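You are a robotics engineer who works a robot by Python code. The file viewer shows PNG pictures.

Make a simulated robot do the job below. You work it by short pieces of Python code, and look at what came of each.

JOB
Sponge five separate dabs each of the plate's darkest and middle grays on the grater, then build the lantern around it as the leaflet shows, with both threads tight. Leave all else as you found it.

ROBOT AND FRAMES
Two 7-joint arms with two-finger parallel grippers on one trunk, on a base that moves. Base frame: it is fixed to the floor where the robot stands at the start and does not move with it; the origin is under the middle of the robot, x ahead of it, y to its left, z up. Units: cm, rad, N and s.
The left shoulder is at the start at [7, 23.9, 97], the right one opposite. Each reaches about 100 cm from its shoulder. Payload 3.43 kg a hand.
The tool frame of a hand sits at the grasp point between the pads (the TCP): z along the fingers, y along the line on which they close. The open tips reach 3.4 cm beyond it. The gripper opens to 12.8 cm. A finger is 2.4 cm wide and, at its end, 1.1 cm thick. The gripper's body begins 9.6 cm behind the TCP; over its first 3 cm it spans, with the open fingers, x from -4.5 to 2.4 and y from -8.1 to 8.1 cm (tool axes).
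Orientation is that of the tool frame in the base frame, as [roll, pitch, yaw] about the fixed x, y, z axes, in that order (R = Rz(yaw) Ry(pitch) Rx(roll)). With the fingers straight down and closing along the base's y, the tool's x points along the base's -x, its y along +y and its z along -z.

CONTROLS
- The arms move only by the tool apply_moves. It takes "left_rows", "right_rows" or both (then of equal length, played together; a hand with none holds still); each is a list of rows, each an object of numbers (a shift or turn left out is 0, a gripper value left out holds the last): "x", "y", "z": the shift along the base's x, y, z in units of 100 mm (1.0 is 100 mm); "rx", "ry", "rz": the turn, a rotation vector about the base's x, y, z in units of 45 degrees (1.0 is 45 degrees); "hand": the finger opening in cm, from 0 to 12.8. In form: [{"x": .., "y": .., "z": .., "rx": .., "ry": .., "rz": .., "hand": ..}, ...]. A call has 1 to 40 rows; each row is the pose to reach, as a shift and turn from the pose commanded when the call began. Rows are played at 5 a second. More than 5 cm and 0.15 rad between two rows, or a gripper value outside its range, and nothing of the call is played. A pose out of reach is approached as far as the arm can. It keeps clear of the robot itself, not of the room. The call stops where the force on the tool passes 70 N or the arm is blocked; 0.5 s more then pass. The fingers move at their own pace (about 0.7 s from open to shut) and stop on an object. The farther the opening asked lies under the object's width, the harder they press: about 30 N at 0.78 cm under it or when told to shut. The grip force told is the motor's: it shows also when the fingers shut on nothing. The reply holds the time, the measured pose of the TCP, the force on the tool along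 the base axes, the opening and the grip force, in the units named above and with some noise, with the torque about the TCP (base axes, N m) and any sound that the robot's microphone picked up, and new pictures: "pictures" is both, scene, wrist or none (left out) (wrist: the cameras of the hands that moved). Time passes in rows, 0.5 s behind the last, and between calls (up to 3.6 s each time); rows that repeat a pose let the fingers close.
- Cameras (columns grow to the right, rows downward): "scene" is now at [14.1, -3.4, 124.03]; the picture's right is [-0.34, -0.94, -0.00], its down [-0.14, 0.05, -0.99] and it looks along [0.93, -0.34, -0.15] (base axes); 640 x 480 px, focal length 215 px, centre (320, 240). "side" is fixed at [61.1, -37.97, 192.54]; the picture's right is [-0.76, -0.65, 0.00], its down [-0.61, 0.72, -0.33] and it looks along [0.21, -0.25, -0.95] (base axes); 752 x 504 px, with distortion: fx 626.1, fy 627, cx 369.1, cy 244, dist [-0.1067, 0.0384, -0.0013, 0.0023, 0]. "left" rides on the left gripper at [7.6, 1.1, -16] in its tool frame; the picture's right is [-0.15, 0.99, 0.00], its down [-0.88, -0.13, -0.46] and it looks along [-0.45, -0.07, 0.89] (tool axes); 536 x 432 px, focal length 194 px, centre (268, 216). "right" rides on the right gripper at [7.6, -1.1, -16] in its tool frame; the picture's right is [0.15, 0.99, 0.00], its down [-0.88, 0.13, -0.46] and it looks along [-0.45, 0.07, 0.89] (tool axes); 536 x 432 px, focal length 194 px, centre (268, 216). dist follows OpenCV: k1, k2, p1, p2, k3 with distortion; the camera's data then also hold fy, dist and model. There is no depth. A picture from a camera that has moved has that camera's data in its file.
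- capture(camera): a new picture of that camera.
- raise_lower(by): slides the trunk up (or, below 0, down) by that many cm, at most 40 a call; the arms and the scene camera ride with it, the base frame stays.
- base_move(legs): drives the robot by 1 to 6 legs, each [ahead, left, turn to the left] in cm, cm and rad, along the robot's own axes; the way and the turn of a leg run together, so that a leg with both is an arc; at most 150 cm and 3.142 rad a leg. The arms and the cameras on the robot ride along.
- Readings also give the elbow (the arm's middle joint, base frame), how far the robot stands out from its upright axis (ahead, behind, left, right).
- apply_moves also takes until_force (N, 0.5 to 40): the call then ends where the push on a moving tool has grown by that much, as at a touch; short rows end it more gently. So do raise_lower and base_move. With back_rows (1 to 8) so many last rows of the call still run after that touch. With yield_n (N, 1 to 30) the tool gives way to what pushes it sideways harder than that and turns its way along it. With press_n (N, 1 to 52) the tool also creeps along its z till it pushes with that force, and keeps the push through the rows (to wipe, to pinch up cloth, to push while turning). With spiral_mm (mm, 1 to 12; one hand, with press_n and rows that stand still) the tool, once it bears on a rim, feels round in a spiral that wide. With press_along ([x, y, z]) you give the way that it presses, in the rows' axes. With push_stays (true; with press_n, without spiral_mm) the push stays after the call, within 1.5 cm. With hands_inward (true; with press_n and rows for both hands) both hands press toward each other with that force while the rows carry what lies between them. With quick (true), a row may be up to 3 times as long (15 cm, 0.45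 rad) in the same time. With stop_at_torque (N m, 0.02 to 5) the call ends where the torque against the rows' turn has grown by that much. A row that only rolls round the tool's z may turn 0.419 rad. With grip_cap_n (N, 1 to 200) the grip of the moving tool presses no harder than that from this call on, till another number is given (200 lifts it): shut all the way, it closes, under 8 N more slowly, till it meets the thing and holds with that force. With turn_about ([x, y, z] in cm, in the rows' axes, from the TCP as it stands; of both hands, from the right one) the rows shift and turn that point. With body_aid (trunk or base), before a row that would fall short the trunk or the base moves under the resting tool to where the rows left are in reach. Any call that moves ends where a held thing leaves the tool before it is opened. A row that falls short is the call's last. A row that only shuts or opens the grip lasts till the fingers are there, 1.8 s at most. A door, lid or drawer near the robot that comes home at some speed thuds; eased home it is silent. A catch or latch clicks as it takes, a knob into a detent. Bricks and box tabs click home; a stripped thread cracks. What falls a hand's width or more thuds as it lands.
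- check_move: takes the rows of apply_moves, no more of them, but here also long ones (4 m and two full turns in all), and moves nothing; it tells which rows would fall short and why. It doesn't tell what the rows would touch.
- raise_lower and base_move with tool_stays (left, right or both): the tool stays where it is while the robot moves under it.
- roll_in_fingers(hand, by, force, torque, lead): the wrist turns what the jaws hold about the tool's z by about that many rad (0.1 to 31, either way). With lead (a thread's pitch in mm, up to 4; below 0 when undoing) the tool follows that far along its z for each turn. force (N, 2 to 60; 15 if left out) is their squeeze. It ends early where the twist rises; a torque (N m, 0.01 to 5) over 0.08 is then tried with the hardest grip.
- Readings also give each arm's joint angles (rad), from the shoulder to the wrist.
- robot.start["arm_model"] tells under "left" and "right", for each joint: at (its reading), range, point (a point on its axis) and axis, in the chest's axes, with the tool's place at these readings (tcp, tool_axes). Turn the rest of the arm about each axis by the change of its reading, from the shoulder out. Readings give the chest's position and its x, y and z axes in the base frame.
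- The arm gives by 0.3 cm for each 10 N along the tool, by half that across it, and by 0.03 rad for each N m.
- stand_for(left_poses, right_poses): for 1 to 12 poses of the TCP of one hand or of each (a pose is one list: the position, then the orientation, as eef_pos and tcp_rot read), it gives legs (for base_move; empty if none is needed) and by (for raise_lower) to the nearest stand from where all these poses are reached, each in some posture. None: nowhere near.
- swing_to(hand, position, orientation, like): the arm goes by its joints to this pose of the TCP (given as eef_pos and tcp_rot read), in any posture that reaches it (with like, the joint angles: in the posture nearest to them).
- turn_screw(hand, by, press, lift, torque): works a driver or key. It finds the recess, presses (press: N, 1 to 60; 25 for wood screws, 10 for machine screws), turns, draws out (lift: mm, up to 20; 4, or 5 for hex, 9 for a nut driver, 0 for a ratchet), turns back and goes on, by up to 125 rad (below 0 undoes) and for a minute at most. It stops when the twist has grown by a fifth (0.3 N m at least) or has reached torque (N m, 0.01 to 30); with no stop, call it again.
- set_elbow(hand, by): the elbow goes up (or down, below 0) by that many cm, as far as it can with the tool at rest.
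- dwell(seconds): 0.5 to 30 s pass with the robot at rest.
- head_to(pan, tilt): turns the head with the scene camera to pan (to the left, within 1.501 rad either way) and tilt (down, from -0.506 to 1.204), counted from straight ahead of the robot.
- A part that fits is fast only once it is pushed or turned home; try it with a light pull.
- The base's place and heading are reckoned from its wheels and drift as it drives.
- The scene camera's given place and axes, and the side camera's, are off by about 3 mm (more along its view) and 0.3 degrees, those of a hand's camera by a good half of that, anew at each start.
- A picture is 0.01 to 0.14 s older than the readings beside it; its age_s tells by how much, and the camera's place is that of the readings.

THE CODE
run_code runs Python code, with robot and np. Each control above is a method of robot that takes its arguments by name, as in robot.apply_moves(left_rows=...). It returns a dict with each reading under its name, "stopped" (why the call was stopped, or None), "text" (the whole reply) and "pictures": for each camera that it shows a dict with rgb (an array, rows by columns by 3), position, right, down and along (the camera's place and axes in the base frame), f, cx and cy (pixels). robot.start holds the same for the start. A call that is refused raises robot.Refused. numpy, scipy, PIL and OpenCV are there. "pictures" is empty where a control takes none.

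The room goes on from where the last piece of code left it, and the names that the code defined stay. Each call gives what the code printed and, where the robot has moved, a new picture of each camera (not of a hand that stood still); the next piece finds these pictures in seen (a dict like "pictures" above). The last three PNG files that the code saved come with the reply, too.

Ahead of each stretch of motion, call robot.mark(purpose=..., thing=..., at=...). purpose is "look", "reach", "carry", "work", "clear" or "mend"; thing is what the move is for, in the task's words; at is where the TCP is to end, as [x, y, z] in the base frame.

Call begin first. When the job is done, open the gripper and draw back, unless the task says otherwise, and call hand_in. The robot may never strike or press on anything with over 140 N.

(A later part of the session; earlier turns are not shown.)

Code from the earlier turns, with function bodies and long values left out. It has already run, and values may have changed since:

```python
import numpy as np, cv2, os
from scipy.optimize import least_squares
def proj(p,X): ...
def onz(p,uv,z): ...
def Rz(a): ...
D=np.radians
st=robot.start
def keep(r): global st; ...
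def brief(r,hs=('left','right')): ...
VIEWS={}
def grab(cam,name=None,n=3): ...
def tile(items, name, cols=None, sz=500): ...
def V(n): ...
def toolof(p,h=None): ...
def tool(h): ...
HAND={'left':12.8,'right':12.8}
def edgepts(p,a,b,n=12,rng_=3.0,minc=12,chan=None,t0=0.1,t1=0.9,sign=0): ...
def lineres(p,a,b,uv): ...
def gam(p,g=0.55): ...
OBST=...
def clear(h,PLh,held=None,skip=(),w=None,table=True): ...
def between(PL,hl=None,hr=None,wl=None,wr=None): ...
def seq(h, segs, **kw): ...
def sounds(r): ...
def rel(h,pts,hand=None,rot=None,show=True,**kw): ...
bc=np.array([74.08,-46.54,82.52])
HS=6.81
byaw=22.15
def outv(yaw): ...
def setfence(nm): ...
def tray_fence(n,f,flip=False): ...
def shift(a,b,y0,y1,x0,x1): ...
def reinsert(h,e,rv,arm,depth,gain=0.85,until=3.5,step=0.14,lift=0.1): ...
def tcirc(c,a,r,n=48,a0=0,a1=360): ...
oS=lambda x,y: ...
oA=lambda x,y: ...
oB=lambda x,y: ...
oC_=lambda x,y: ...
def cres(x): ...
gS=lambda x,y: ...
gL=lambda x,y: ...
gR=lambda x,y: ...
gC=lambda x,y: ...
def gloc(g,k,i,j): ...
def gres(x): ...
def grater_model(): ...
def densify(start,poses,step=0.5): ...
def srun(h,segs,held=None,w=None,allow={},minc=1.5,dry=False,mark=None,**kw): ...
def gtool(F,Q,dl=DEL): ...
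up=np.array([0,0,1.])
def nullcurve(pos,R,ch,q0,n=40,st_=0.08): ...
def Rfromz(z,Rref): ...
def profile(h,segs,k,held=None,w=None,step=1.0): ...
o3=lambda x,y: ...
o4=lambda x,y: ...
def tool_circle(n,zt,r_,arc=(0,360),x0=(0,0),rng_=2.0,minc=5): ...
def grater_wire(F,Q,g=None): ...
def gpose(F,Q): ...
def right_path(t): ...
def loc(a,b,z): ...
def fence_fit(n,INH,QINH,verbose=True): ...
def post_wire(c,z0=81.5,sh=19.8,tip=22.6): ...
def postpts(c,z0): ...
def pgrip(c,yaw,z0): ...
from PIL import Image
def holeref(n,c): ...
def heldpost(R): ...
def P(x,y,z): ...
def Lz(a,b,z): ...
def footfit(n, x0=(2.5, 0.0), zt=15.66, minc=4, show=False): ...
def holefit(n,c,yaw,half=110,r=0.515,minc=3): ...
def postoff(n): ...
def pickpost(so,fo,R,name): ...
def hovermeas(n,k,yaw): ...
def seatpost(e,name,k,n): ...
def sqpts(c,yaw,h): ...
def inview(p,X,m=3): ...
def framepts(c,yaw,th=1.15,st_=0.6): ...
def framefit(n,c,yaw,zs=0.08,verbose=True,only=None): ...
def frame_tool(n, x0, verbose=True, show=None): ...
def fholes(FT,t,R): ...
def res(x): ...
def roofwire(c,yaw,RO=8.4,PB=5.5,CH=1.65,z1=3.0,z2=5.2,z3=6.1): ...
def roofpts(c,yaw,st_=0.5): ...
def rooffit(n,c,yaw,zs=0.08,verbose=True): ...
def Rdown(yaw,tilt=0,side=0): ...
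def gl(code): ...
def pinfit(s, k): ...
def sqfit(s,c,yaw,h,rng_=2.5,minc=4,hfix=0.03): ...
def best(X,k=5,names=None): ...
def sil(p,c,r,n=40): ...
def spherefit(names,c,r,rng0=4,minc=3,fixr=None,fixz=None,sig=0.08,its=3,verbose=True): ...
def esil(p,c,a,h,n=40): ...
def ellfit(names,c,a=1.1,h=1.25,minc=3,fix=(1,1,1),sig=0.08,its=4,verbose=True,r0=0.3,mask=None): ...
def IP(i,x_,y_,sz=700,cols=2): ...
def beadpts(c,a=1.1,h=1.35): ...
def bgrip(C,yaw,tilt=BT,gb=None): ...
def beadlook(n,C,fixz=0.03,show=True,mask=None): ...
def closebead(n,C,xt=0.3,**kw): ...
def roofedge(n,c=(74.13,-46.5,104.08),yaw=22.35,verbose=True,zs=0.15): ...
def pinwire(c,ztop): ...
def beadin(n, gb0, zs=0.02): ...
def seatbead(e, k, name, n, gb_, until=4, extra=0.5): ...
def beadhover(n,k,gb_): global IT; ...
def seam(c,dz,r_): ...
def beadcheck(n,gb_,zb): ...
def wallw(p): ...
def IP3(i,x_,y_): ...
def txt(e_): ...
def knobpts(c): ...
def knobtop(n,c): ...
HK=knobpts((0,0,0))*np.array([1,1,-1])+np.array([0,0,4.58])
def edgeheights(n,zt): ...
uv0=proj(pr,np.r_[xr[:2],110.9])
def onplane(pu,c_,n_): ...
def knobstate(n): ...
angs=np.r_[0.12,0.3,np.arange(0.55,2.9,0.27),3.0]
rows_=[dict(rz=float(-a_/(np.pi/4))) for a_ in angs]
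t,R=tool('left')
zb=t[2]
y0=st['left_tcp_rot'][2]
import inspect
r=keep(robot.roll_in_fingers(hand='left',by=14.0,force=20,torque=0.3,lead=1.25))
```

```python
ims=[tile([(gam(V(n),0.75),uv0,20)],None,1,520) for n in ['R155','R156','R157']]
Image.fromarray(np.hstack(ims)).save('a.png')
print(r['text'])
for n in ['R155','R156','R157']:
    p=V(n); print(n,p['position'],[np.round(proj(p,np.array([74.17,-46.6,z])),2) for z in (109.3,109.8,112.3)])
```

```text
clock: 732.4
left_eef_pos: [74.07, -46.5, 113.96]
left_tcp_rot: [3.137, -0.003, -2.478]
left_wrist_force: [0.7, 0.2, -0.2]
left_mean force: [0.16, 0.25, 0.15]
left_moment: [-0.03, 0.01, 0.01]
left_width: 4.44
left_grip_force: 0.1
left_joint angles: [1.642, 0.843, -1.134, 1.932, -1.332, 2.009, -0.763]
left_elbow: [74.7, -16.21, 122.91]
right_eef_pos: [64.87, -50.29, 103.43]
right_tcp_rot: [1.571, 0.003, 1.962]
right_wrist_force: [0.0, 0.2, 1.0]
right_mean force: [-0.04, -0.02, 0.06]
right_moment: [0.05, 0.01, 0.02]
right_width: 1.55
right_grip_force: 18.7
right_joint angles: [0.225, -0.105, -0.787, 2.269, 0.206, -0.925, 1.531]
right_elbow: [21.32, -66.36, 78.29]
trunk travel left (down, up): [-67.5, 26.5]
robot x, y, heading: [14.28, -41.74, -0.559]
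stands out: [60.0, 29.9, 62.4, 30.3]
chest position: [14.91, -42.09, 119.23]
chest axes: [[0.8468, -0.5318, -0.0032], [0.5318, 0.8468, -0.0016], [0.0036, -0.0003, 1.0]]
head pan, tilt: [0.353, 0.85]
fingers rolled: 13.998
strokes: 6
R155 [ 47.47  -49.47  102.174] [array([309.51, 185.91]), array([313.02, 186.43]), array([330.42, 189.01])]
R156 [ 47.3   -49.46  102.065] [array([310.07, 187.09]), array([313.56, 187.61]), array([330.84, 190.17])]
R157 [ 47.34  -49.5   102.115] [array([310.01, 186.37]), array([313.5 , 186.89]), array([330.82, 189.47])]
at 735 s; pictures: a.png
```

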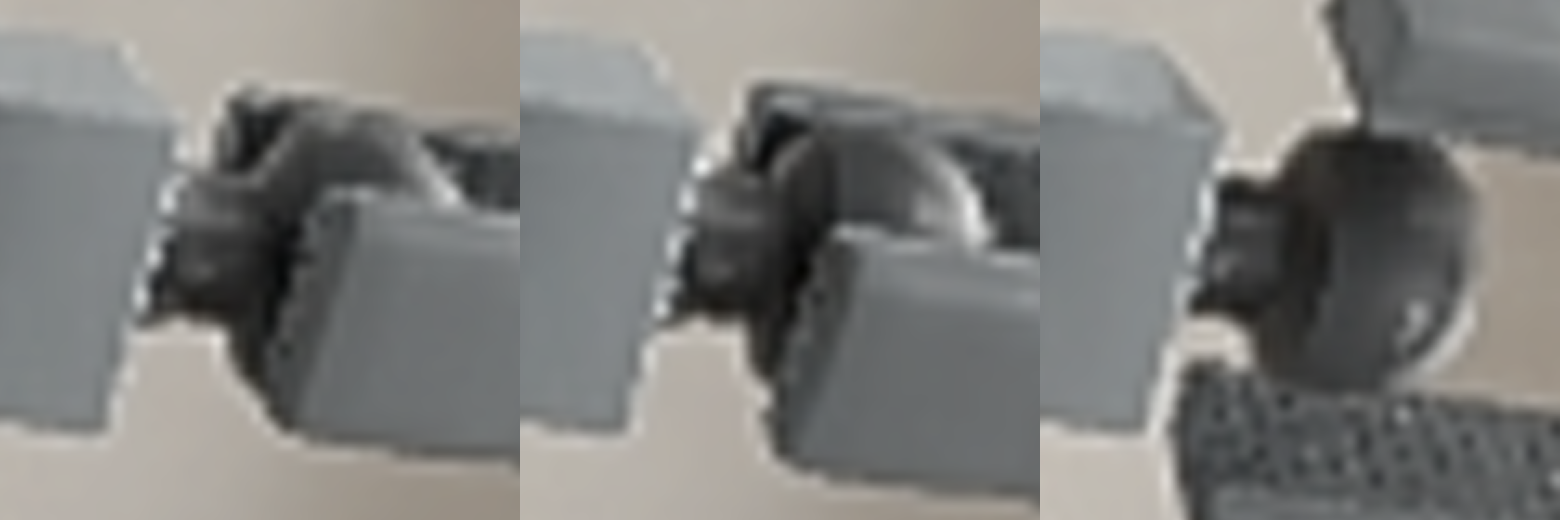

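```python
robot.mark(purpose='work',thing='knob',at=[74.1,-46.55,113.8])
r=keep(robot.roll_in_fingers(hand='left',by=14.0,force=20,torque=0.3,lead=1.0))
brief(r); print(sounds(r))
xr=knobstate('158')
ims=[tile([(gam(V(n),0.75),uv0,20)],None,1,520) for n in ['R156','R157','R158']]
Image.fromarray(np.hstack(ims)).save('b.png')
```

```text
t 757.5 stopped: the twist at the wrist rose to the torque asked for
  left [ 74.16 -46.62 113.86] [ 3.137  0.001 -1.846] F [-0.4, 0.0, 0.6] M [0.0, 0.02, 0.01] w 4.34 g 0.0 
     q [1.682, 0.852, -1.192, 1.927, -1.323, 1.976, -0.143] elb [74.75, -15.76, 123.77]
  right [ 64.87 -50.3  103.44] [1.571 0.003 1.962] F [0.1, 0.2, 1.1] M [0.06, 0.0, 0.05] w 1.55 g 18.4 
     q [0.227, -0.105, -0.785, 2.269, 0.208, -0.925, 1.531] elb [21.32, -66.36, 78.29]
  extra {'fingers rolled': 2.217, 'strokes': 4, 'left_mean force': [0.14, 0.26, -0.17], 'right_mean force': [-0.3, -0.32, 0.59]}
['fingers rolled: 2.217', 'strokes: 4']
L158 roof [ 74.186 -46.803 104.139  19.544] [11, 30, 26, 9, 0, 7, 5, 0] 0.09
tool [ 74.252 -46.614 113.918] [-0.002 -0.005 -0.   ] stud - tool axis [-0.036 -0.201] knob foot over cupola -0.0
at 760 s; pictures: scene, left, side, a.png, b.png
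```

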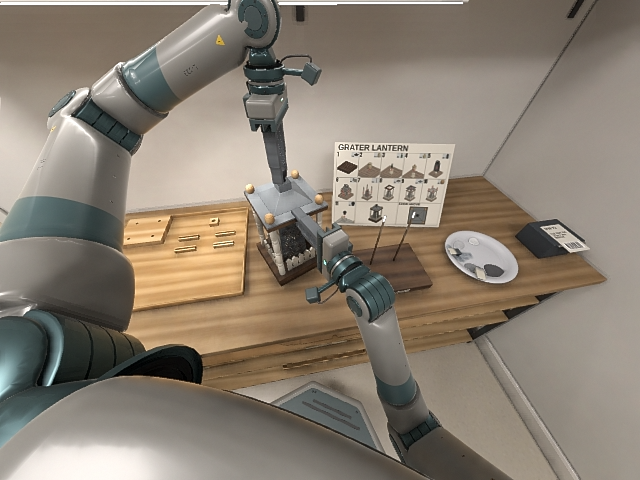

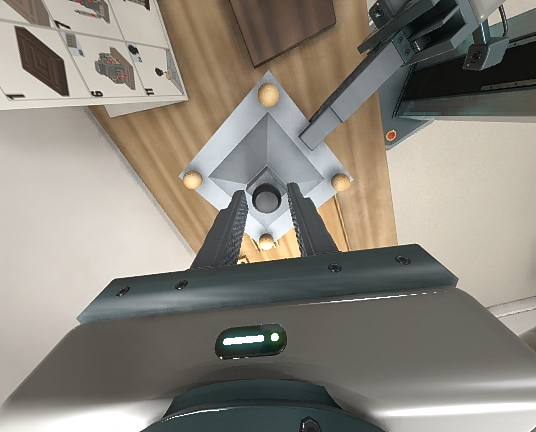

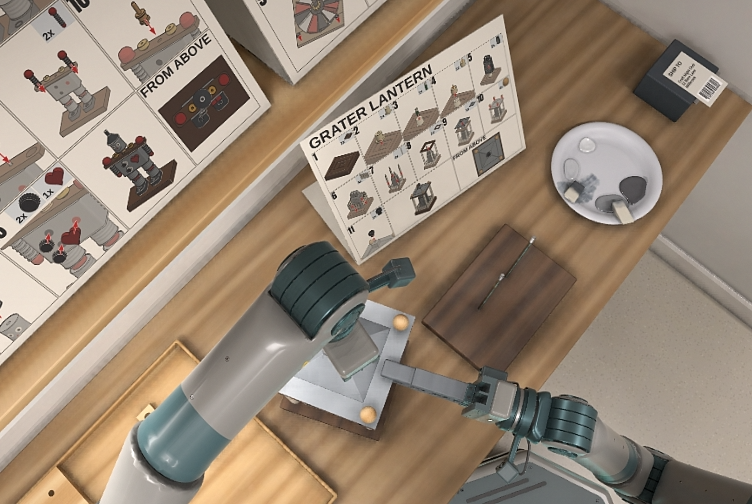

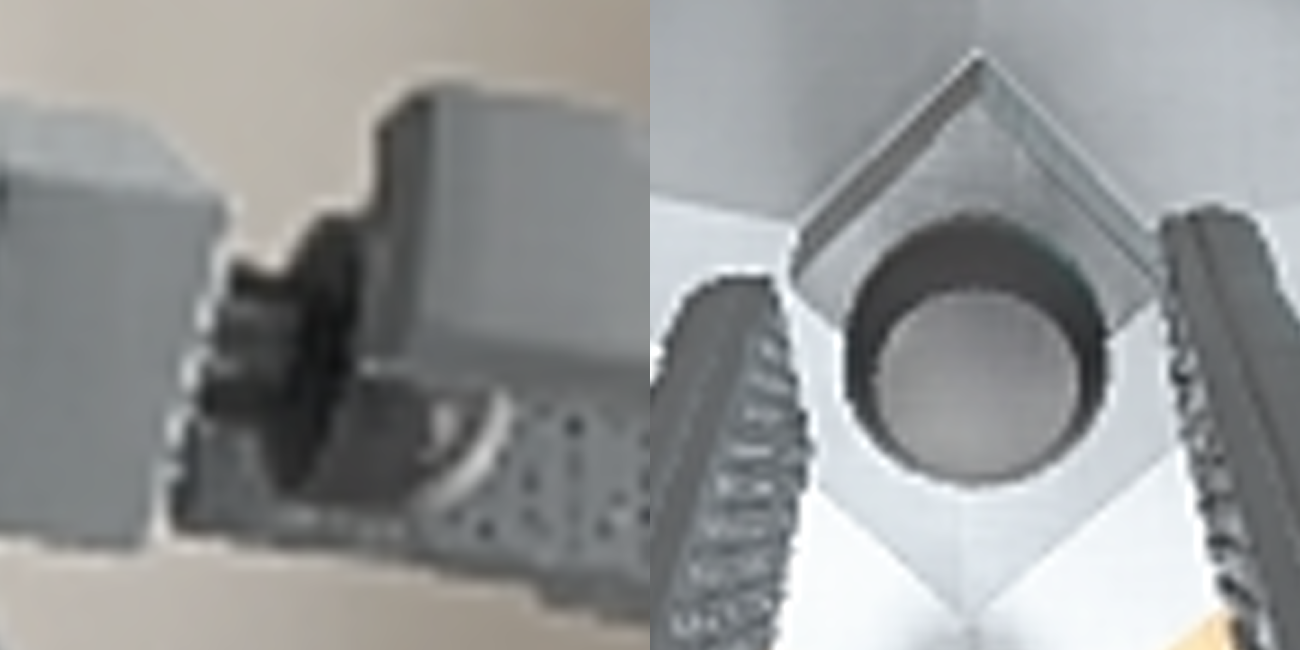

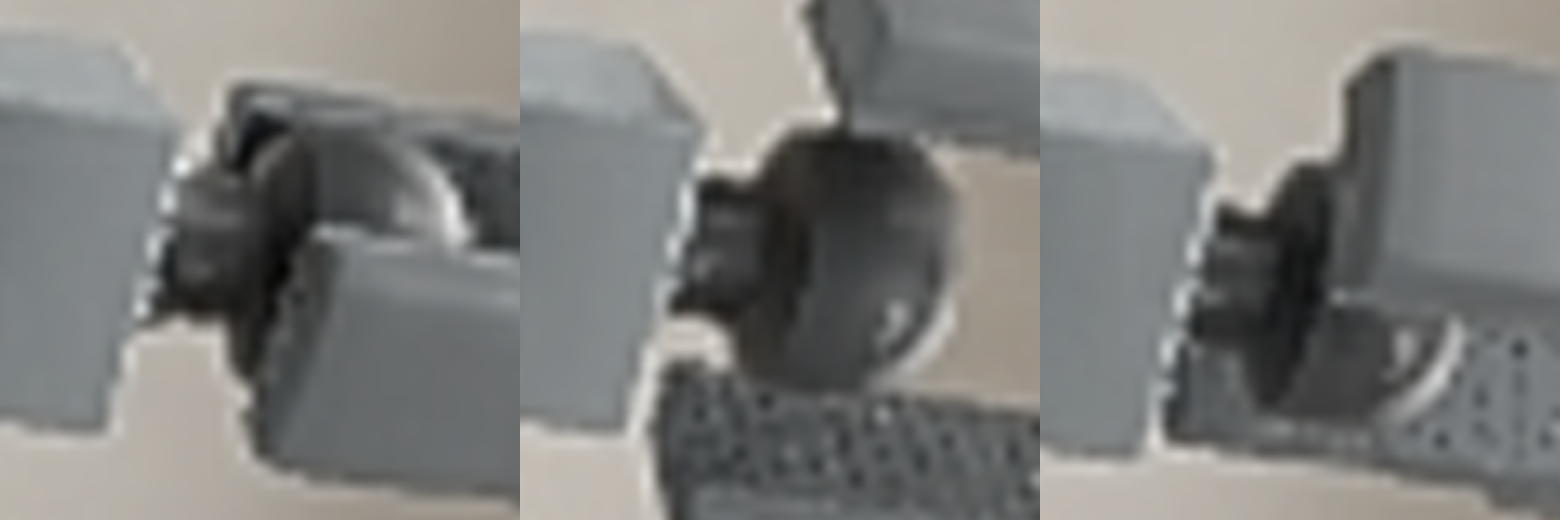

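```python
grab('side','S158',n=4); grab('scene','C158',n=4)
c0=np.array([74.17,-46.6,95.0])
a=[tile([(gam(V(n),0.8),proj(V(n),c0),75)],None,1,750) for n in ['S154','S158']]
Image.fromarray(np.hstack(a)).save('a.png')
Image.fromarray(np.ascontiguousarray(np.rot90(gam(V('R158'),0.8)['rgb'].astype(np.uint8),1))).resize((864,1072),Image.LANCZOS).save('b.png')
print(list(OBST.keys()))
```

```text
['rods', 'welcome', 'leaflet', 'shelf', 'wall', 'base', 'f_left', 'f_near', 'grater', 'f_right', 'f_far', 'block', 'p_bR', 'p_bF', 'p_bL', 'p_bN', 'frame', 'capblock', 'roof', 'farwall', 'bead_bF', 'bead_bL', 'bead_bR', 'nearwall', 'leftwall', 'bead_bN']
at 762 s; pictures: a.png, b.png
```

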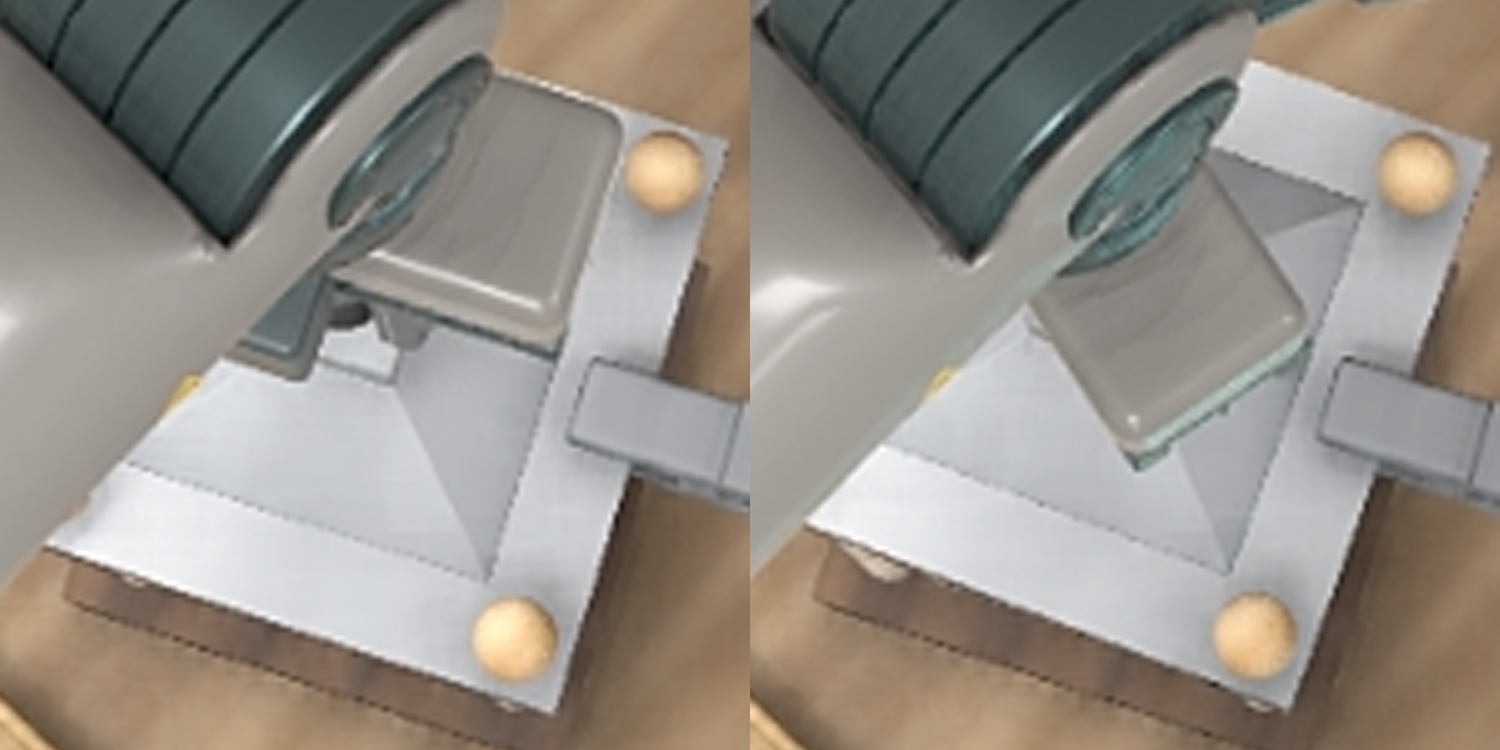

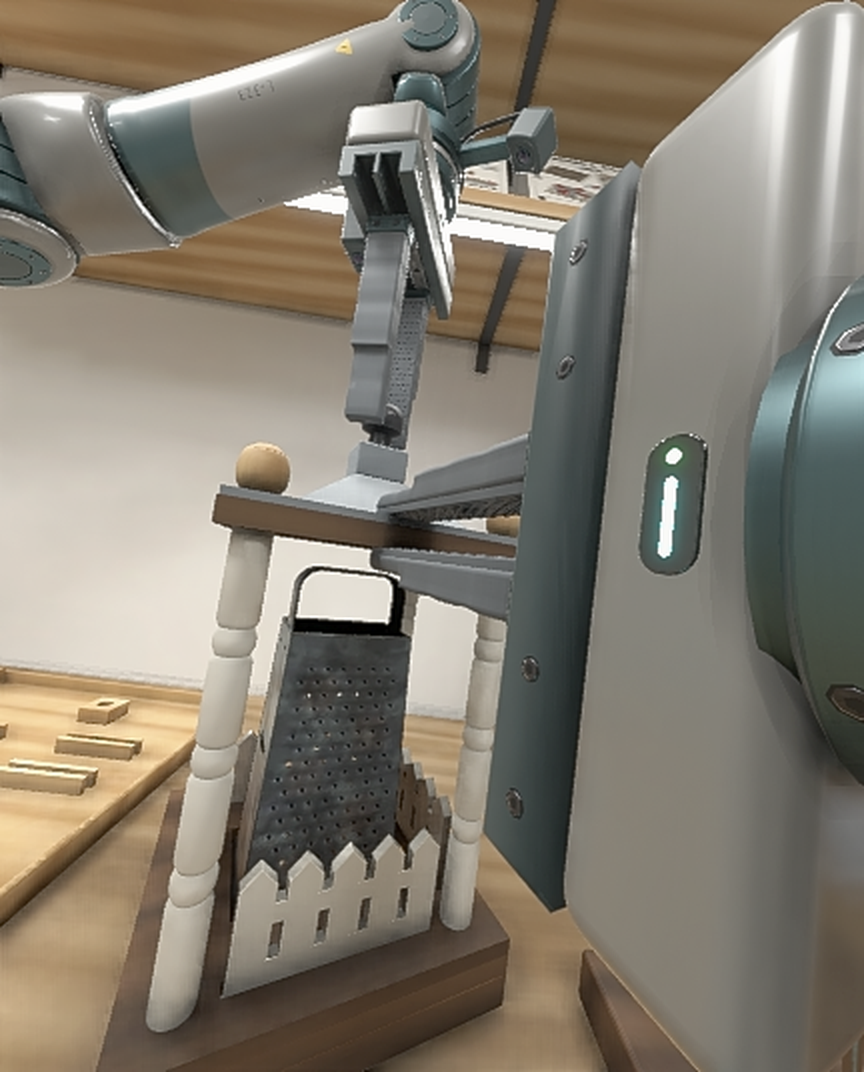

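```python
print(OBST['base'].min(0),OBST['base'].max(0))
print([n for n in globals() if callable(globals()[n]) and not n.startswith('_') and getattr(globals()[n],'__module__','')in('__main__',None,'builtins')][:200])
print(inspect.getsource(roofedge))
for k in ['p_bR','p_bF','p_bL','p_bN']:
    o=OBST[k]; print(k,o.mean(0),o[:,2].min(),o[:,2].max())
```

```text
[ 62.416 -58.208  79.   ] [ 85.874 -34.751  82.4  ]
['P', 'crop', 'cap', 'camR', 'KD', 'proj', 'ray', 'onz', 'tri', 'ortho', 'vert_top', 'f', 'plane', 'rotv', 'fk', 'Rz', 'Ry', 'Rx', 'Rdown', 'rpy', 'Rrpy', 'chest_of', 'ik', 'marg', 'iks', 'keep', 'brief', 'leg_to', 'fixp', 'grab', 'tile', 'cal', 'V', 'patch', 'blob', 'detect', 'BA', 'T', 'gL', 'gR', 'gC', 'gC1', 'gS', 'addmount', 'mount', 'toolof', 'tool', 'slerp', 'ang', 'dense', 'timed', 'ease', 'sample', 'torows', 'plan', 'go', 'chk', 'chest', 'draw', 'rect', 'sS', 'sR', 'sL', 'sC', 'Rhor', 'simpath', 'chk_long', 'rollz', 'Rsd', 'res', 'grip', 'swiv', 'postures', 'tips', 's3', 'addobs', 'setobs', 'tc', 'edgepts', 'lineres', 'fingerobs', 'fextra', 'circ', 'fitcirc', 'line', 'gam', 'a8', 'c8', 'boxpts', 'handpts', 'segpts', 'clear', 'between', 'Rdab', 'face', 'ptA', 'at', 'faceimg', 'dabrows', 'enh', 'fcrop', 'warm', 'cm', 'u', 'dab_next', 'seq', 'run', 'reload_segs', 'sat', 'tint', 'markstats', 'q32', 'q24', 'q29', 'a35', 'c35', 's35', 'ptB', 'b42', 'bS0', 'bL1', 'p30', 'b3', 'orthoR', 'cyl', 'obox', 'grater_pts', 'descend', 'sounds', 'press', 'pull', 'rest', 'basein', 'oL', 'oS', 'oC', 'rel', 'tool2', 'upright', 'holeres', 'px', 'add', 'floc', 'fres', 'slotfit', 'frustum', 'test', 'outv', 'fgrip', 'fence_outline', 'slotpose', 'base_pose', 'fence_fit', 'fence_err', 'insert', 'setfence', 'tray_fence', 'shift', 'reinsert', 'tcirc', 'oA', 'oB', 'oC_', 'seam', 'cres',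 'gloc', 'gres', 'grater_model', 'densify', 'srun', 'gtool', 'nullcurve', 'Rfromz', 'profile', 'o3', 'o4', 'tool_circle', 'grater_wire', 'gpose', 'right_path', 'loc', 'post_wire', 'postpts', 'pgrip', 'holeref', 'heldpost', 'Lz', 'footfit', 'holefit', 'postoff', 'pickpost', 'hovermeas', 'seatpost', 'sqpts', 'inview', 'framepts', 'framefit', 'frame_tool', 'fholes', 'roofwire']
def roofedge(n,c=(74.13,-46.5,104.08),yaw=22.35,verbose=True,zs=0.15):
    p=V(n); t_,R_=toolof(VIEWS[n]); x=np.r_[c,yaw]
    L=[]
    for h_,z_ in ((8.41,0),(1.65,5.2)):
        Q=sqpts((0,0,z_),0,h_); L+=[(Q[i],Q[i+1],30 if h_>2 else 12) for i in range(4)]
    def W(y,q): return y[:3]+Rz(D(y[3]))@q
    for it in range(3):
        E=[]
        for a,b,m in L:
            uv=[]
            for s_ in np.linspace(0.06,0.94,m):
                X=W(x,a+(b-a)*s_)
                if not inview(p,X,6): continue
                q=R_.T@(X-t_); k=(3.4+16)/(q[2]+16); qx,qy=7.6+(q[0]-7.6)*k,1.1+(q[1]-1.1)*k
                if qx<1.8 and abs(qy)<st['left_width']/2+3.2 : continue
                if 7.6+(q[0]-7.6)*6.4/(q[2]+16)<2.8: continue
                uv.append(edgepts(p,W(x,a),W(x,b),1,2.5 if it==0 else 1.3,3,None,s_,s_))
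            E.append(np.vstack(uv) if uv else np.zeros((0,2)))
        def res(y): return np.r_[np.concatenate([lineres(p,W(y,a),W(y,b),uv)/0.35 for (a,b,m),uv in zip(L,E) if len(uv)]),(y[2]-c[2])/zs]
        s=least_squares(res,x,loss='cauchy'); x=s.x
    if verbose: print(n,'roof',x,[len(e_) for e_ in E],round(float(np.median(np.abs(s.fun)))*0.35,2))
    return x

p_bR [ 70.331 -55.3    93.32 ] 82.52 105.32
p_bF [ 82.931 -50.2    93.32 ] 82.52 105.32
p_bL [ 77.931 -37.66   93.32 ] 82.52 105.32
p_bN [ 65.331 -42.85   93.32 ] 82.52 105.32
at 762 s; pictures: none, as the robot has not moved
```

```python
for n,y0,c0_ in (('L156',22.3,(74.17,-46.6,104.1)),('L157',22.3,(74.17,-46.6,104.1)),('L158',19.5,(74.19,-46.8,104.1))):
    roofedge(n,c=c0_,yaw=y0)
def sqfit(n,c,yaw,h,sides,z=None):
    p=V(n); x=np.r_[c[0],c[1],yaw]; Q=sqpts((0,0,0),0,h)
    W=lambda y,q: np.r_[y[:2],c[2]]+Rz(D(y[2]))@q
    for it in range(3):
        E=[edgepts(p,W(x,Q[i]),W(x,Q[i+1]),25,3.0 if it==0 else 1.5,3,None,a_,b_) for i,a_,b_ in sides]
        s=least_squares(lambda y:np.concatenate([lineres(p,W(y,Q[i]),W(y,Q[i+1]),uv)/0.35 for (i,_,_),uv in zip(sides,E) if len(uv)]),x,loss='cauchy'); x=s.x
    return x,[len(e) for e in E],round(float(np.median(np.abs(s.fun)))*0.35,2)
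print(sqpts((0,0,0),0,1))
print([np.round(proj(V('S158'),q),0) for q in sqpts((74.17,-46.7,104.1),D(20),8.41)])
```

```text
L156 roof [ 74.164 -46.68  104.081  22.196] [30, 0, 24, 30, 0, 0, 2, 11] 0.17
L157 roof [ 74.173 -46.596 104.204  22.194] [1, 29, 26, 21, 0, 2, 6, 0] 0.11
L158 roof [ 74.186 -46.802 104.14   19.542] [11, 30, 26, 9, 0, 7, 5, 0] 0.01
[[ 1.  1.  0.]
 [ 1. -1.  0.]
 [-1. -1.  0.]
 [-1.  1.  0.]
 [ 1.  1.  0.]]
[array([256., 359.]), array([333., 272.]), array([423., 344.]), array([346., 438.]), array([256., 359.])]
at 762 s; pictures: none, as the robot has not moved
```

```python
print(bc,byaw,HS)
# base yaw: compare side pictures of the base edge before / after
for n in ('S154','S158'):
    p=V(n); Q=sqpts(bc,byaw,9.0)
    print(n,[np.round(proj(p,q),0) for q in Q[:4]])
    out=[]
    for i in range(4):
        uv=edgepts(p,Q[i],Q[i+1],25,3.0,4,None,0.05,0.95)
        if len(uv):
            X=np.array([onz(p,u_,bc[2]) for u_ in uv]); loc_=(X-bc)@Rz(D(byaw))
            out.append((i,len(uv),np.round(loc_[:,:2],2)))
    for o in out:
        if o[0]==3: print(o[0],o[2].T)
print(HAND, st['left_width'])
```

```text
[ 74.08 -46.54  82.52] 22.15 6.81
S154 [array([279., 407.]), array([314., 310.]), array([410., 340.]), array([379., 440.])]
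3 [[-8.1  -7.42 -6.75 -6.07 -5.4  -4.72 -4.05 -3.37 -2.7  -2.02 -1.35 -0.67  0.    0.68  1.35  2.03  2.7   3.37  4.05  4.72  5.4   6.07  6.75  7.42  8.1 ]
 [ 9.12  9.13  9.17  9.17  9.18  9.17  9.18  9.17  9.13  9.13  9.18  9.17  9.15  9.12  9.12  9.12  9.15  9.18  9.15  9.13  9.17  9.17  9.17  9.15  9.17]]
S158 [array([279., 407.]), array([314., 310.]), array([410., 340.]), array([379., 440.])]
3 [[-8.1  -7.42 -6.75 -6.07 -5.4  -4.72 -4.05 -3.37 -2.7  -2.02 -1.35 -0.67  0.    0.68  1.35  2.03  2.7   3.37  4.05  4.72  5.4   6.07  6.75  7.42  8.1 ]
 [ 9.12  9.13  9.17  9.15  9.17  9.22  9.18  9.13  9.12  9.12  9.18  9.17  9.15  9.13  9.12  9.12  9.13  9.17  9.15  9.13  9.17  9.18  9.15  9.15  9.17]]
{'left': 2.0, 'right': 0.9} 4.34
at 762 s; pictures: none, as the robot has not moved
```

```python
HAND['left']=4.4
tR,RR_=tool('right')
cen=np.array([74.186,-46.80,tR[2]])
tgt=np.array([74.13,-46.56,tR[2]])
dth=D(2.65)
newp=tgt+Rz(dth)@(tR-cen); d_=newp-tR; print('TCP shift',d_)
fr=[0.2,0.5,0.8,1.0,1.0]
robot.mark(purpose='work',thing='roof',at=[round(float(v),1) for v in newp])
r=rel('right',[d_*f_ for f_ in fr],rot=[[0,0,dth*f_] for f_ in fr],until_force=8)
grab('left','L159',n=6); grab('right','R159',n=6)
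xr=roofedge('L159',c=(74.15,-46.6,104.1),yaw=21.5)
Image.fromarray(np.ascontiguousarray(np.rot90(gam(V('R159'),0.8)['rgb'].astype(np.uint8),1))).resize((864,1072),Image.LANCZOS).save('b.png')
```

```text
TCP shift [ 0.115 -0.179  0.   ]
rows 5 None | pos [65.07, -50.53, 103.42] [1.57, 0.001, 2.006] F [-0.3, 0.2, 1.1] M [0.1, 0.15, -0.03] w 1.56 g 18.4 []
L159 roof [ 74.133 -46.627 104.129  21.971] [10, 30, 25, 9, 0, 6, 4, 0] 0.07
at 766 s; pictures: scene, side, b.png
```

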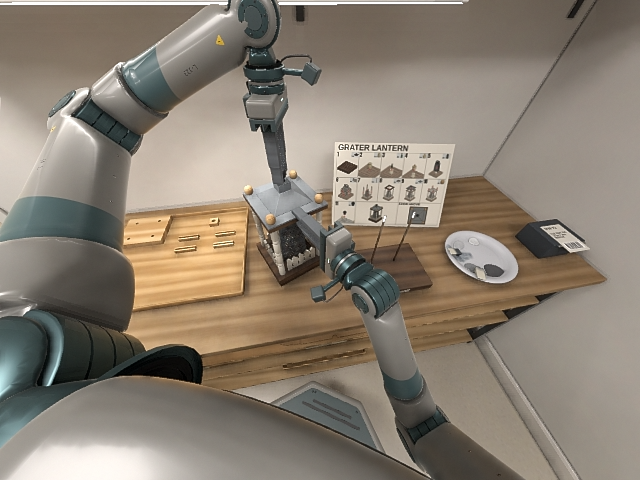

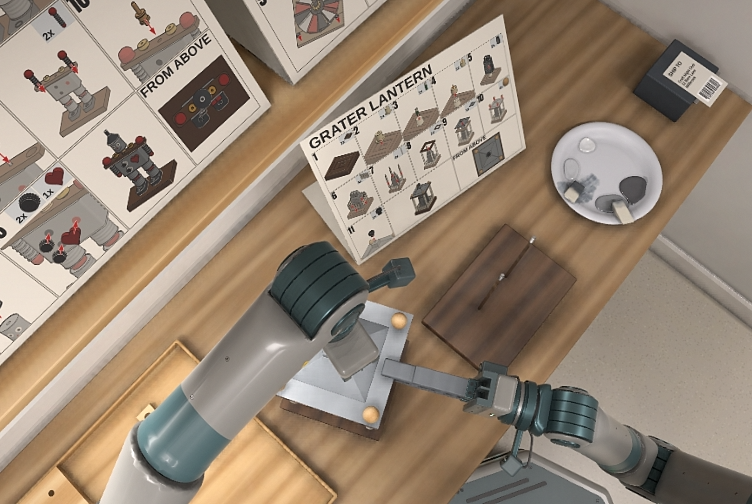

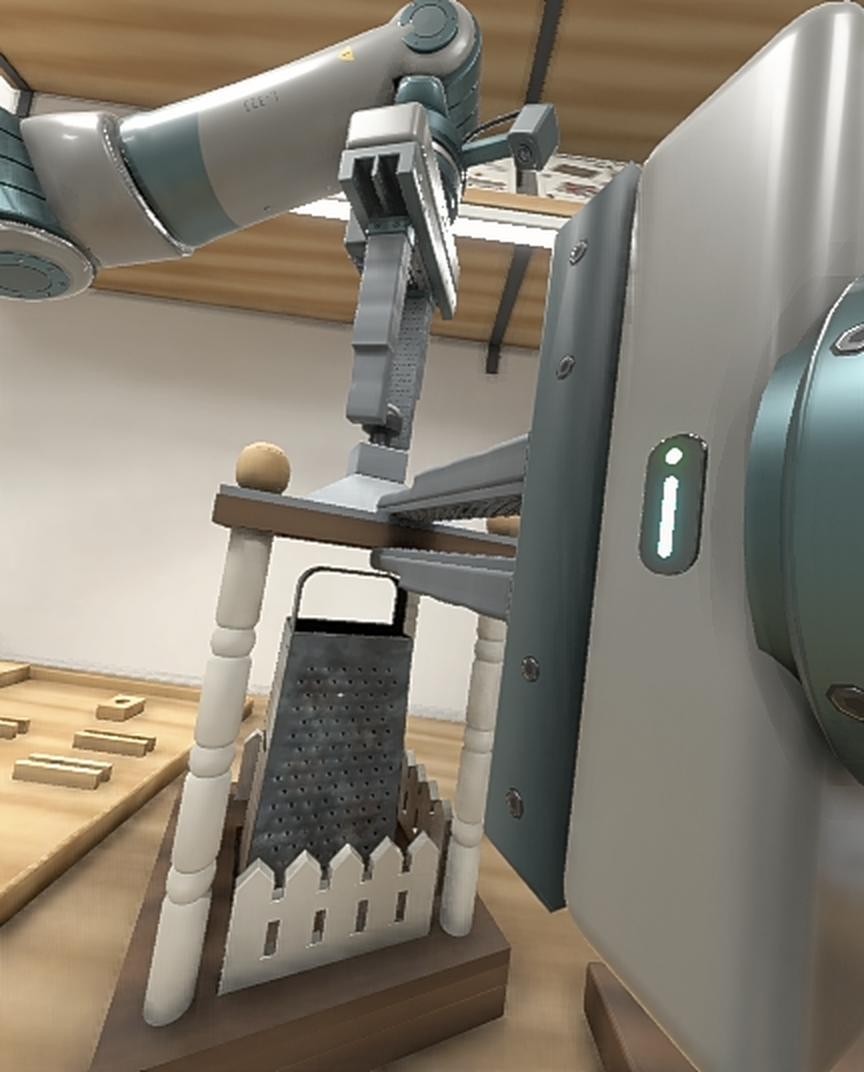

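```python
OBST['knob']=knobpts((74.13,-46.6,109.3))
tL,RL_=tool('left'); tR,RR_=tool('right'); zr=RR_[:,2].copy(); zr[2]=0; zr/=np.linalg.norm(zr)
HAND['left']=4.4; HAND['right']=3.6
segL=[([(tL+4.5*up,RL_,6.0,2.0),(P(70,-38,120),RL_,6.0,4.0),(P(58,-22,116),Rdown(55),6.0)],3.5,3)]
segR=[3,([(tR-6*zr,RR_,3.6,2.0),(tR-13*zr+P(0,-3,-1),RR_,3.6,3.0),(P(48,-62,101),Rz(D(8))@RR_,3.6)],2.8,3)]
rowsL,PLl=seq('left',segL); rowsR,PLr=seq('right',segR)
n=max(len(rowsL),len(rowsR)); print(len(rowsL),len(rowsR))
rowsL+= [rowsL[-1]]*(n-len(rowsL)); PLl=list(PLl)+[PLl[-1]]*(n-len(PLl))
rowsR+= [rowsR[-1]]*(n-len(rowsR)); PLr=list(PLr)+[PLr[-1]]*(n-len(PLr))
print(clear('left',densify((tL,RL_,4.4),PLl)))
print(clear('right',densify((tR,RR_,3.6),PLr)))
print(between({'left':PLl,'right':PLr}))
print(robot.check_move(left_rows=rowsL,right_rows=rowsR)['text'])
for a,b in zip(PLl,PLr): print(np.round(a[0],1),round(a[2],1),np.round(b[0],1),round(b[2],1))
print(rowsR[:4])
```

```text
12 13
{'shelf': (4.8, 13), 'grater': (9.7, 0), 'p_bR': (9.6, 0), 'p_bF': (7.8, 0), 'p_bL': (9.8, 0), 'p_bN': (8.1, 0), 'frame': (7.6, 0), 'roof': (1.6, 0), 'bead_bF': (7.0, 0), 'bead_bL': (9.1, 0), 'bead_bR': (8.9, 0), 'bead_bN': (7.4, 0), 'knob': (0.7, 0)}
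{'grater': (5.0, 0), 'p_bR': (4.4, 4), 'p_bN': (4.8, 0), 'frame': (1.0, 0), 'roof': (1.0, 0), 'bead_bR': (4.3, 4), 'bead_bN': (4.7, 0), 'knob': (6.2, 0)}
(6.3, 0)
right hand would fall short: row 9, 10, 11, 12, 13 (row 9: joint 4 at its end (1 is at the shoulder); short by 1.0 cm and 0.0 rad; the last pose is in reach with the trunk moved by 5.0 cm; with body_aid the robot looks for a place from which the rows are in reach)
[ 74.2 -46.6 115. ] 4.8 [ 65.1 -50.5 103.3] 3.6
[ 74.2 -46.5 117.3] 5.6 [ 65.1 -50.5 103.3] 3.6
[ 73.  -44.  118.9] 6.0 [ 65.1 -50.5 103.3] 3.6
[ 71.5 -41.  119.4] 6.0 [ 64.3 -50.9 103.3] 3.6
[ 69.8 -38.1 119.6] 6.0 [ 62.8 -51.6 103.3] 3.6
[ 68.  -35.3 119.3] 6.0 [ 60.4 -52.8 103.3] 3.6
[ 66.  -32.6 118.7] 6.0 [ 58.3 -54.4 103.1] 3.6
[ 64. -30. 118.] 6.0 [ 56.4 -56.1 102.8] 3.6
[ 62.  -27.3 117.3] 6.0 [ 54.5 -57.9 102.5] 3.6
[ 60.  -24.7 116.7] 6.0 [ 52.4 -59.4 102.1] 3.6
[ 58.7 -22.9 116.2] 6.0 [ 50.2 -60.8 101.6] 3.6
[ 58. -22. 116.] 6.0 [ 48.7 -61.6 101.2] 3.6
[ 58. -22. 116.] 6.0 [ 48. -62. 101.] 3.6
[{'x': 0.0, 'y': 0.0, 'z': 0.0, 'rx': 0.0, 'ry': 0.0, 'rz': 0.0, 'hand': 3.6}, {'x': 0.0, 'y': 0.0, 'z': 0.0, 'rx': 0.0, 'ry': 0.0, 'rz': 0.0, 'hand': 3.6}, {'x': 0.0, 'y': 0.0, 'z': 0.0, 'rx': 0.0, 'ry': 0.0, 'rz': 0.0, 'hand': 3.6}, {'x': -0.0791412121403198, 'y': -0.03683673513108658, 'z': 0.0, 'rx': 0.0, 'ry': 0.0, 'rz': 0.0, 'hand': 3.6}]
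at 770 s; pictures: scene, side
```

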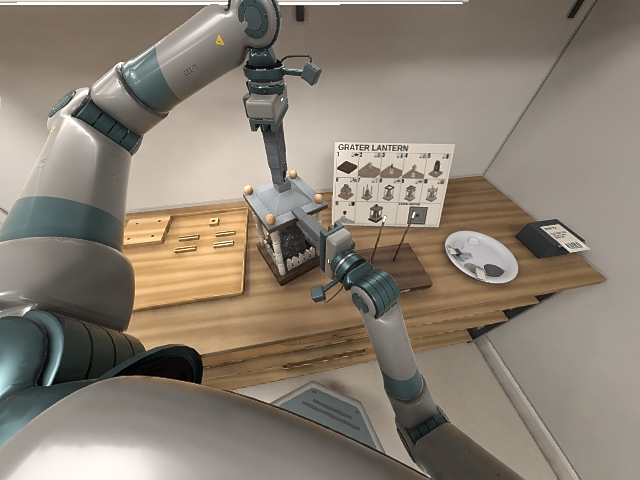

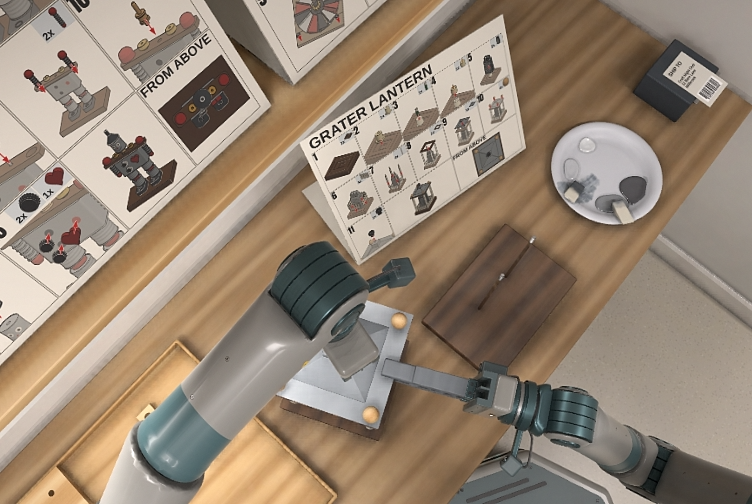

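```python
def pitchdown(R,yawd,pd):
    R1=Rz(D(yawd))@R; ax=np.cross(up,R1[:,2]); ax/=np.linalg.norm(ax)
    from scipy.spatial.transform import Rotation as Ro
    return Ro.from_rotvec(ax*D(pd)).as_matrix()@R1
segL=[([(tL+5.0*up,RL_,6.0,1.5),(P(69,-38,119.5),RL_,6.0,4.0),(P(58,-20,114),Rdown(50),6.0)],3.2,4)]
for endp,yw,pd in ((P(52,-64,100),5,20),(P(50,-66,100),8,25),(P(53,-62,101),0,20)):
    segR=[3,([(tR-6.5*zr,RR_,3.6,2.0),(endp,pitchdown(RR_,yw,pd),5.0)],2.6,3)]
    rowsL,PLl=seq('left',segL); rowsR,PLr=seq('right',segR)
    n=max(len(rowsL),len(rowsR)); print(len(rowsL),len(rowsR),PLr[-1][1][:,2])
    rowsL+= [rowsL[-1]]*(n-len(rowsL)); PLl=list(PLl)+[PLl[-1]]*(n-len(PLl))
    rowsR+= [rowsR[-1]]*(n-len(rowsR)); PLr=list(PLr)+[PLr[-1]]*(n-len(PLr))
    print({k:v for k,v in clear('left',densify((tL,RL_,4.4),PLl)).items() if v[0]<6})
    print({k:v for k,v in clear('right',densify((tR,RR_,3.6),PLr)).items() if v[0]<8})
    print(between({'left':PLl,'right':PLr}))
    print(robot.check_move(left_rows=rowsL,right_rows=rowsR)['text'])
```

```text
15 13 [ 0.815  0.47  -0.338]
{'shelf': (4.3, 10), 'roof': (1.6, 0), 'knob': (0.7, 0)}
{'grater': (5.0, 0), 'p_bR': (4.4, 4), 'p_bN': (4.8, 0), 'frame': (1.0, 0), 'roof': (1.0, 0), 'bead_bR': (4.3, 4), 'bead_bN': (4.7, 0), 'knob': (6.2, 0)}
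(6.0, 0)
right hand would fall short: row 9, 10, 11, 12, 13, 14, 15 (row 9: joint 4 at its end (1 is at the shoulder); short by 0.7 cm and 0.017 rad; the last pose is in reach with the trunk moved by 5.0 cm; with body_aid the robot looks for a place from which the rows are in reach)
15 14 [ 0.762  0.494 -0.419]
{'shelf': (4.3, 10), 'roof': (1.6, 0), 'knob': (0.7, 0)}
{'grater': (5.0, 0), 'p_bR': (4.4, 4), 'p_bN': (4.8, 0), 'frame': (1.0, 0), 'roof': (1.0, 0), 'bead_bR': (4.3, 4), 'bead_bN': (4.7, 0), 'knob': (6.2, 0)}
(6.0, 0)
right hand would fall short: row 9, 10, 11, 12, 13, 14, 15 (row 9: joint 4 at its end (1 is at the shoulder); short by 1.1 cm and 0.035 rad; the last pose is in reach with the trunk moved by 10.0 cm; with body_aid the robot looks for a place from which the rows are in reach)
15 12 [ 0.853  0.397 -0.338]
{'shelf': (4.3, 10), 'roof': (1.6, 0), 'knob': (0.7, 0)}
{'grater': (5.0, 0), 'p_bR': (4.4, 4), 'p_bN': (4.8, 0), 'frame': (1.0, 0), 'roof': (1.0, 0), 'bead_bR': (4.3, 4), 'bead_bN': (4.7, 0), 'knob': (6.2, 0)}
(6.0, 0)
right hand would fall short: row 9, 10, 11, 12, 13, 14, 15 (row 9: joint 4 at its end (1 is at the shoulder); short by 2.0 cm and 0.07 rad; the last pose is in reach with the trunk moved by 10.0 cm; with body_aid the robot looks for a place from which the rows are in reach)
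at 778 s; pictures: scene, side
```

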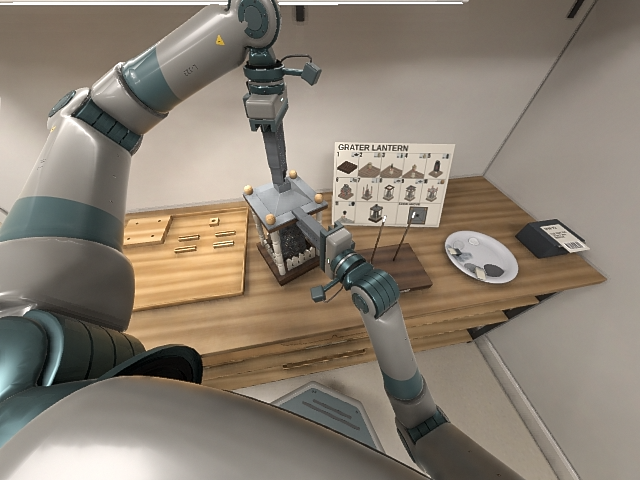

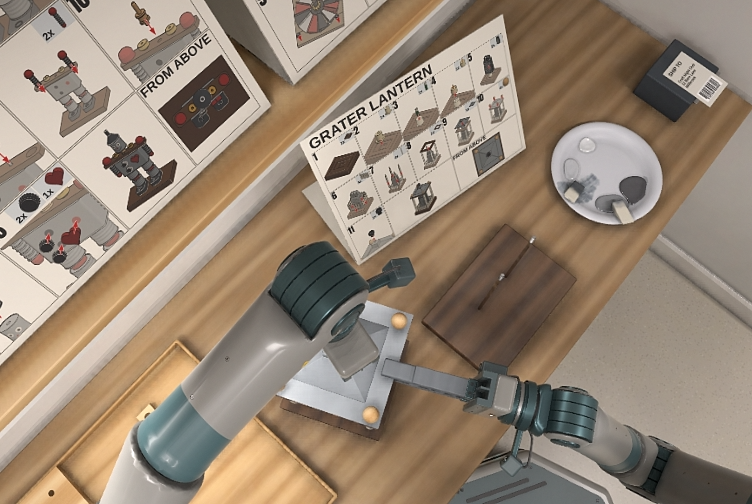

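```python
endp,yw,pd=P(52,-60,99),22,0
segR=[3,([(tR-5.5*zr,RR_,3.6,2.0),(endp,pitchdown(RR_,yw,pd),5.0)],2.4,3)]
rowsL,PLl=seq('left',segL); rowsR,PLr=seq('right',segR)
n=max(len(rowsL),len(rowsR)); print(len(rowsL),len(rowsR),PLr[-1][1][:,2])
rowsL+= [rowsL[-1]]*(n-len(rowsL)); PLl=list(PLl)+[PLl[-1]]*(n-len(PLl))
rowsR+= [rowsR[-1]]*(n-len(rowsR)); PLr=list(PLr)+[PLr[-1]]*(n-len(PLr))
cL_=clear('left',densify((tL,RL_,4.4),PLl)); cR_=clear('right',densify((tR,RR_,3.6),PLr))
print({k:v for k,v in cL_.items() if v[0]<6}); print({k:v for k,v in cR_.items() if v[0]<8})
print(between({'left':PLl,'right':PLr}))
ck=robot.check_move(left_rows=rowsL,right_rows=rowsR)['text']; print(ck)
for a,b in zip(PLl,PLr): print(np.round(a[0],1),round(a[2],1),np.round(b[0],1),round(b[2],1))
```

```text
15 13 [0.683 0.731 0.004]
{'shelf': (4.3, 10), 'roof': (1.6, 0), 'knob': (0.7, 0)}
{'grater': (5.0, 0), 'p_bR': (4.4, 4), 'p_bN': (4.8, 0), 'frame': (1.0, 0), 'roof': (1.0, 0), 'bead_bR': (4.3, 4), 'bead_bN': (4.7, 0), 'knob': (6.2, 0)}
(6.0, 0)
every row is in reach
[ 74.3 -46.6 114.7] 4.6 [ 65.1 -50.5 103.3] 3.6
[ 74.2 -46.6 116.2] 5.1 [ 65.1 -50.5 103.3] 3.6
[ 74.1 -46.4 118.4] 5.8 [ 65.1 -50.5 103.3] 3.6
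[ 72.6 -44.  119.1] 6.0 [ 64.5 -50.8 103.3] 3.6
[ 71.1 -41.4 119.3] 6.0 [ 63.2 -51.4 103.3] 3.6
[ 69.5 -38.8 119.3] 6.0 [ 61.3 -52.4 103.3] 3.6
[ 67.9 -36.2 118.9] 6.0 [ 59.5 -53.5 102.9] 3.7
[ 66.4 -33.7 118.2] 6.0 [ 58.  -54.8 102.2] 4.0
[ 64.9 -31.2 117.4] 6.0 [ 56.5 -56.1 101.4] 4.2
[ 63.3 -28.7 116.7] 6.0 [ 55.  -57.4 100.6] 4.5
[ 61.8 -26.2 115.9] 6.0 [ 53.5 -58.7  99.8] 4.7
[ 60.3 -23.7 115.1] 6.0 [ 52.5 -59.6  99.3] 4.9
[ 59.1 -21.9 114.6] 6.0 [ 52. -60.  99.] 5.0
[ 58.4 -20.6 114.2] 6.0 [ 52. -60.  99.] 5.0
[ 58. -20. 114.] 6.0 [ 52. -60.  99.] 5.0
at 781 s; pictures: scene, side
```

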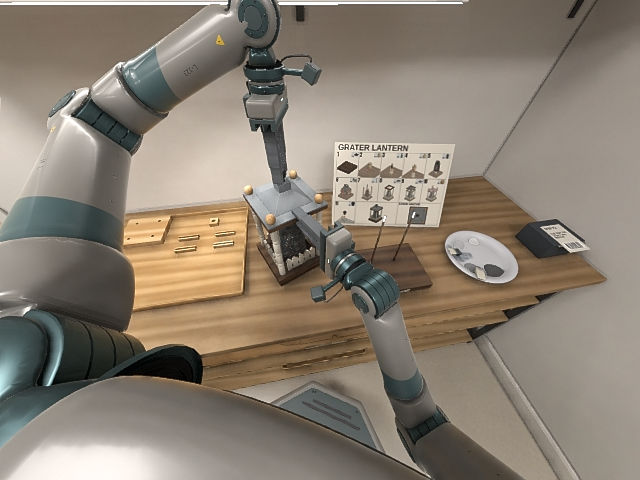

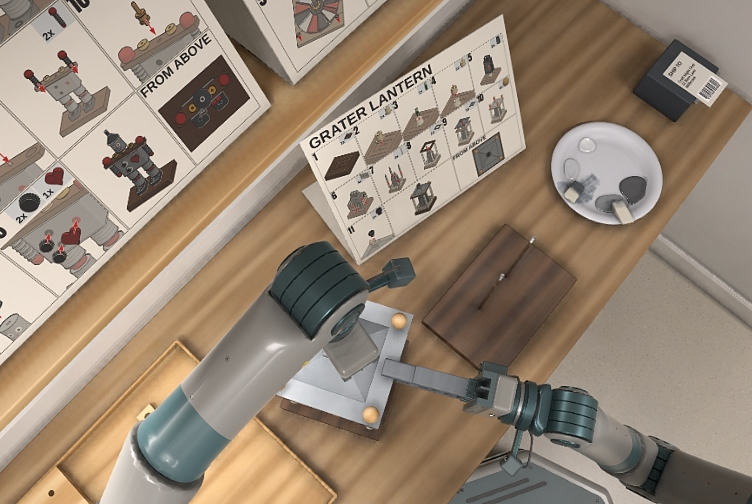

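```python
segL=[([(tL+5.0*up,RL_,6.0,1.5),(P(70,-37,119.5),RL_,6.0,4.0),(P(62,-20,112),Rdown(55),6.0)],3.2,4)]
segR=[4,([(tR-5.5*zr,RR_,3.6,2.0),(endp,pitchdown(RR_,yw,pd),5.0)],2.4,3)]
rowsL,PLl=seq('left',segL); rowsR,PLr=seq('right',segR)
n=max(len(rowsL),len(rowsR)); print(len(rowsL),len(rowsR))
rowsL+= [rowsL[-1]]*(n-len(rowsL)); PLl=list(PLl)+[PLl[-1]]*(n-len(PLl))
rowsR+= [rowsR[-1]]*(n-len(rowsR)); PLr=list(PLr)+[PLr[-1]]*(n-len(PLr))
cL_=clear('left',densify((tL,RL_,4.4),PLl)); cR_=clear('right',densify((tR,RR_,3.6),PLr))
print({k:v for k,v in cL_.items() if v[0]<6}); print({k:v for k,v in cR_.items() if v[0]<8})
bt=between({'left':PLl,'right':PLr}); ck=robot.check_move(left_rows=rowsL,right_rows=rowsR)['text']; print(bt,ck)
ok='every row' in ck and bt[0]>4 and cL_['shelf'][0]>3.5 and cL_['knob'][0]>=0.6 and min(v[0] for v in cR_.values())>=0.9
if ok:
    robot.mark(purpose='clear',thing='lantern',at=[62.0,-20.0,112.0])
    r=keep(robot.apply_moves(left_rows=rowsL,right_rows=rowsR)); HAND['left']=6.0; HAND['right']=5.0
    brief(r); print(sounds(r))
    for c_,n_ in (('left','L160'),('right','R160'),('side','S160'),('scene','C160')): grab(c_,n_,n=6)
    c0=np.array([74.1,-46.55,96.0])
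    Image.fromarray(np.hstack([tile([(gam(V('S160'),0.8),proj(V('S160'),c0+5*up),90)],None,1,780),tile([(gam(V('C160'),0.8),proj(V('C160'),c0),65)],None,1,780)])).save('a.png')
    im=tile([(gam(V('R160'),0.8),proj(V('R160'),c0),110)],None,1,1000)
    Image.fromarray(np.ascontiguousarray(np.rot90(im,1))).save('b.png')
else: print('NOT RUN')
```

```text
14 14
{'shelf': (4.1, 10), 'roof': (1.6, 0), 'knob': (0.7, 0)}
{'grater': (5.0, 0), 'p_bR': (4.4, 5), 'p_bN': (4.8, 0), 'frame': (1.0, 0), 'roof': (1.0, 0), 'bead_bR': (4.3, 5), 'bead_bN': (4.7, 0), 'knob': (6.2, 0)}
(6.0, 0) every row is in reach
t 788.9 stopped: None
  left [ 62.17 -19.97 112.08] [-3.14   0.002 -2.18 ] F [-0.5, 0.1, -0.2] M [0.01, 0.03, -0.01] w 5.94 g 0.0 
     q [2.073, 1.595, -1.415, 2.443, -1.049, 1.984, -0.661] elb [57.12, 10.15, 121.01]
  right [ 51.77 -59.95  98.97] [ 1.57  -0.001  2.392] F [0.4, -0.1, -0.3] M [0.01, 0.0, 0.0] w 4.97 g 0.1 
     q [0.421, 0.642, -0.876, 2.361, 1.19, -0.447, 1.227] elb [8.95, -94.65, 87.4]
  extra {"left joints allow a turn about the tool's z of": [2.269, -3.665], "right joints allow a turn about the tool's z of": [2.094, -6.283]}
[]
at 789 s; pictures: scene, right, left, side, a.png, b.png
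```

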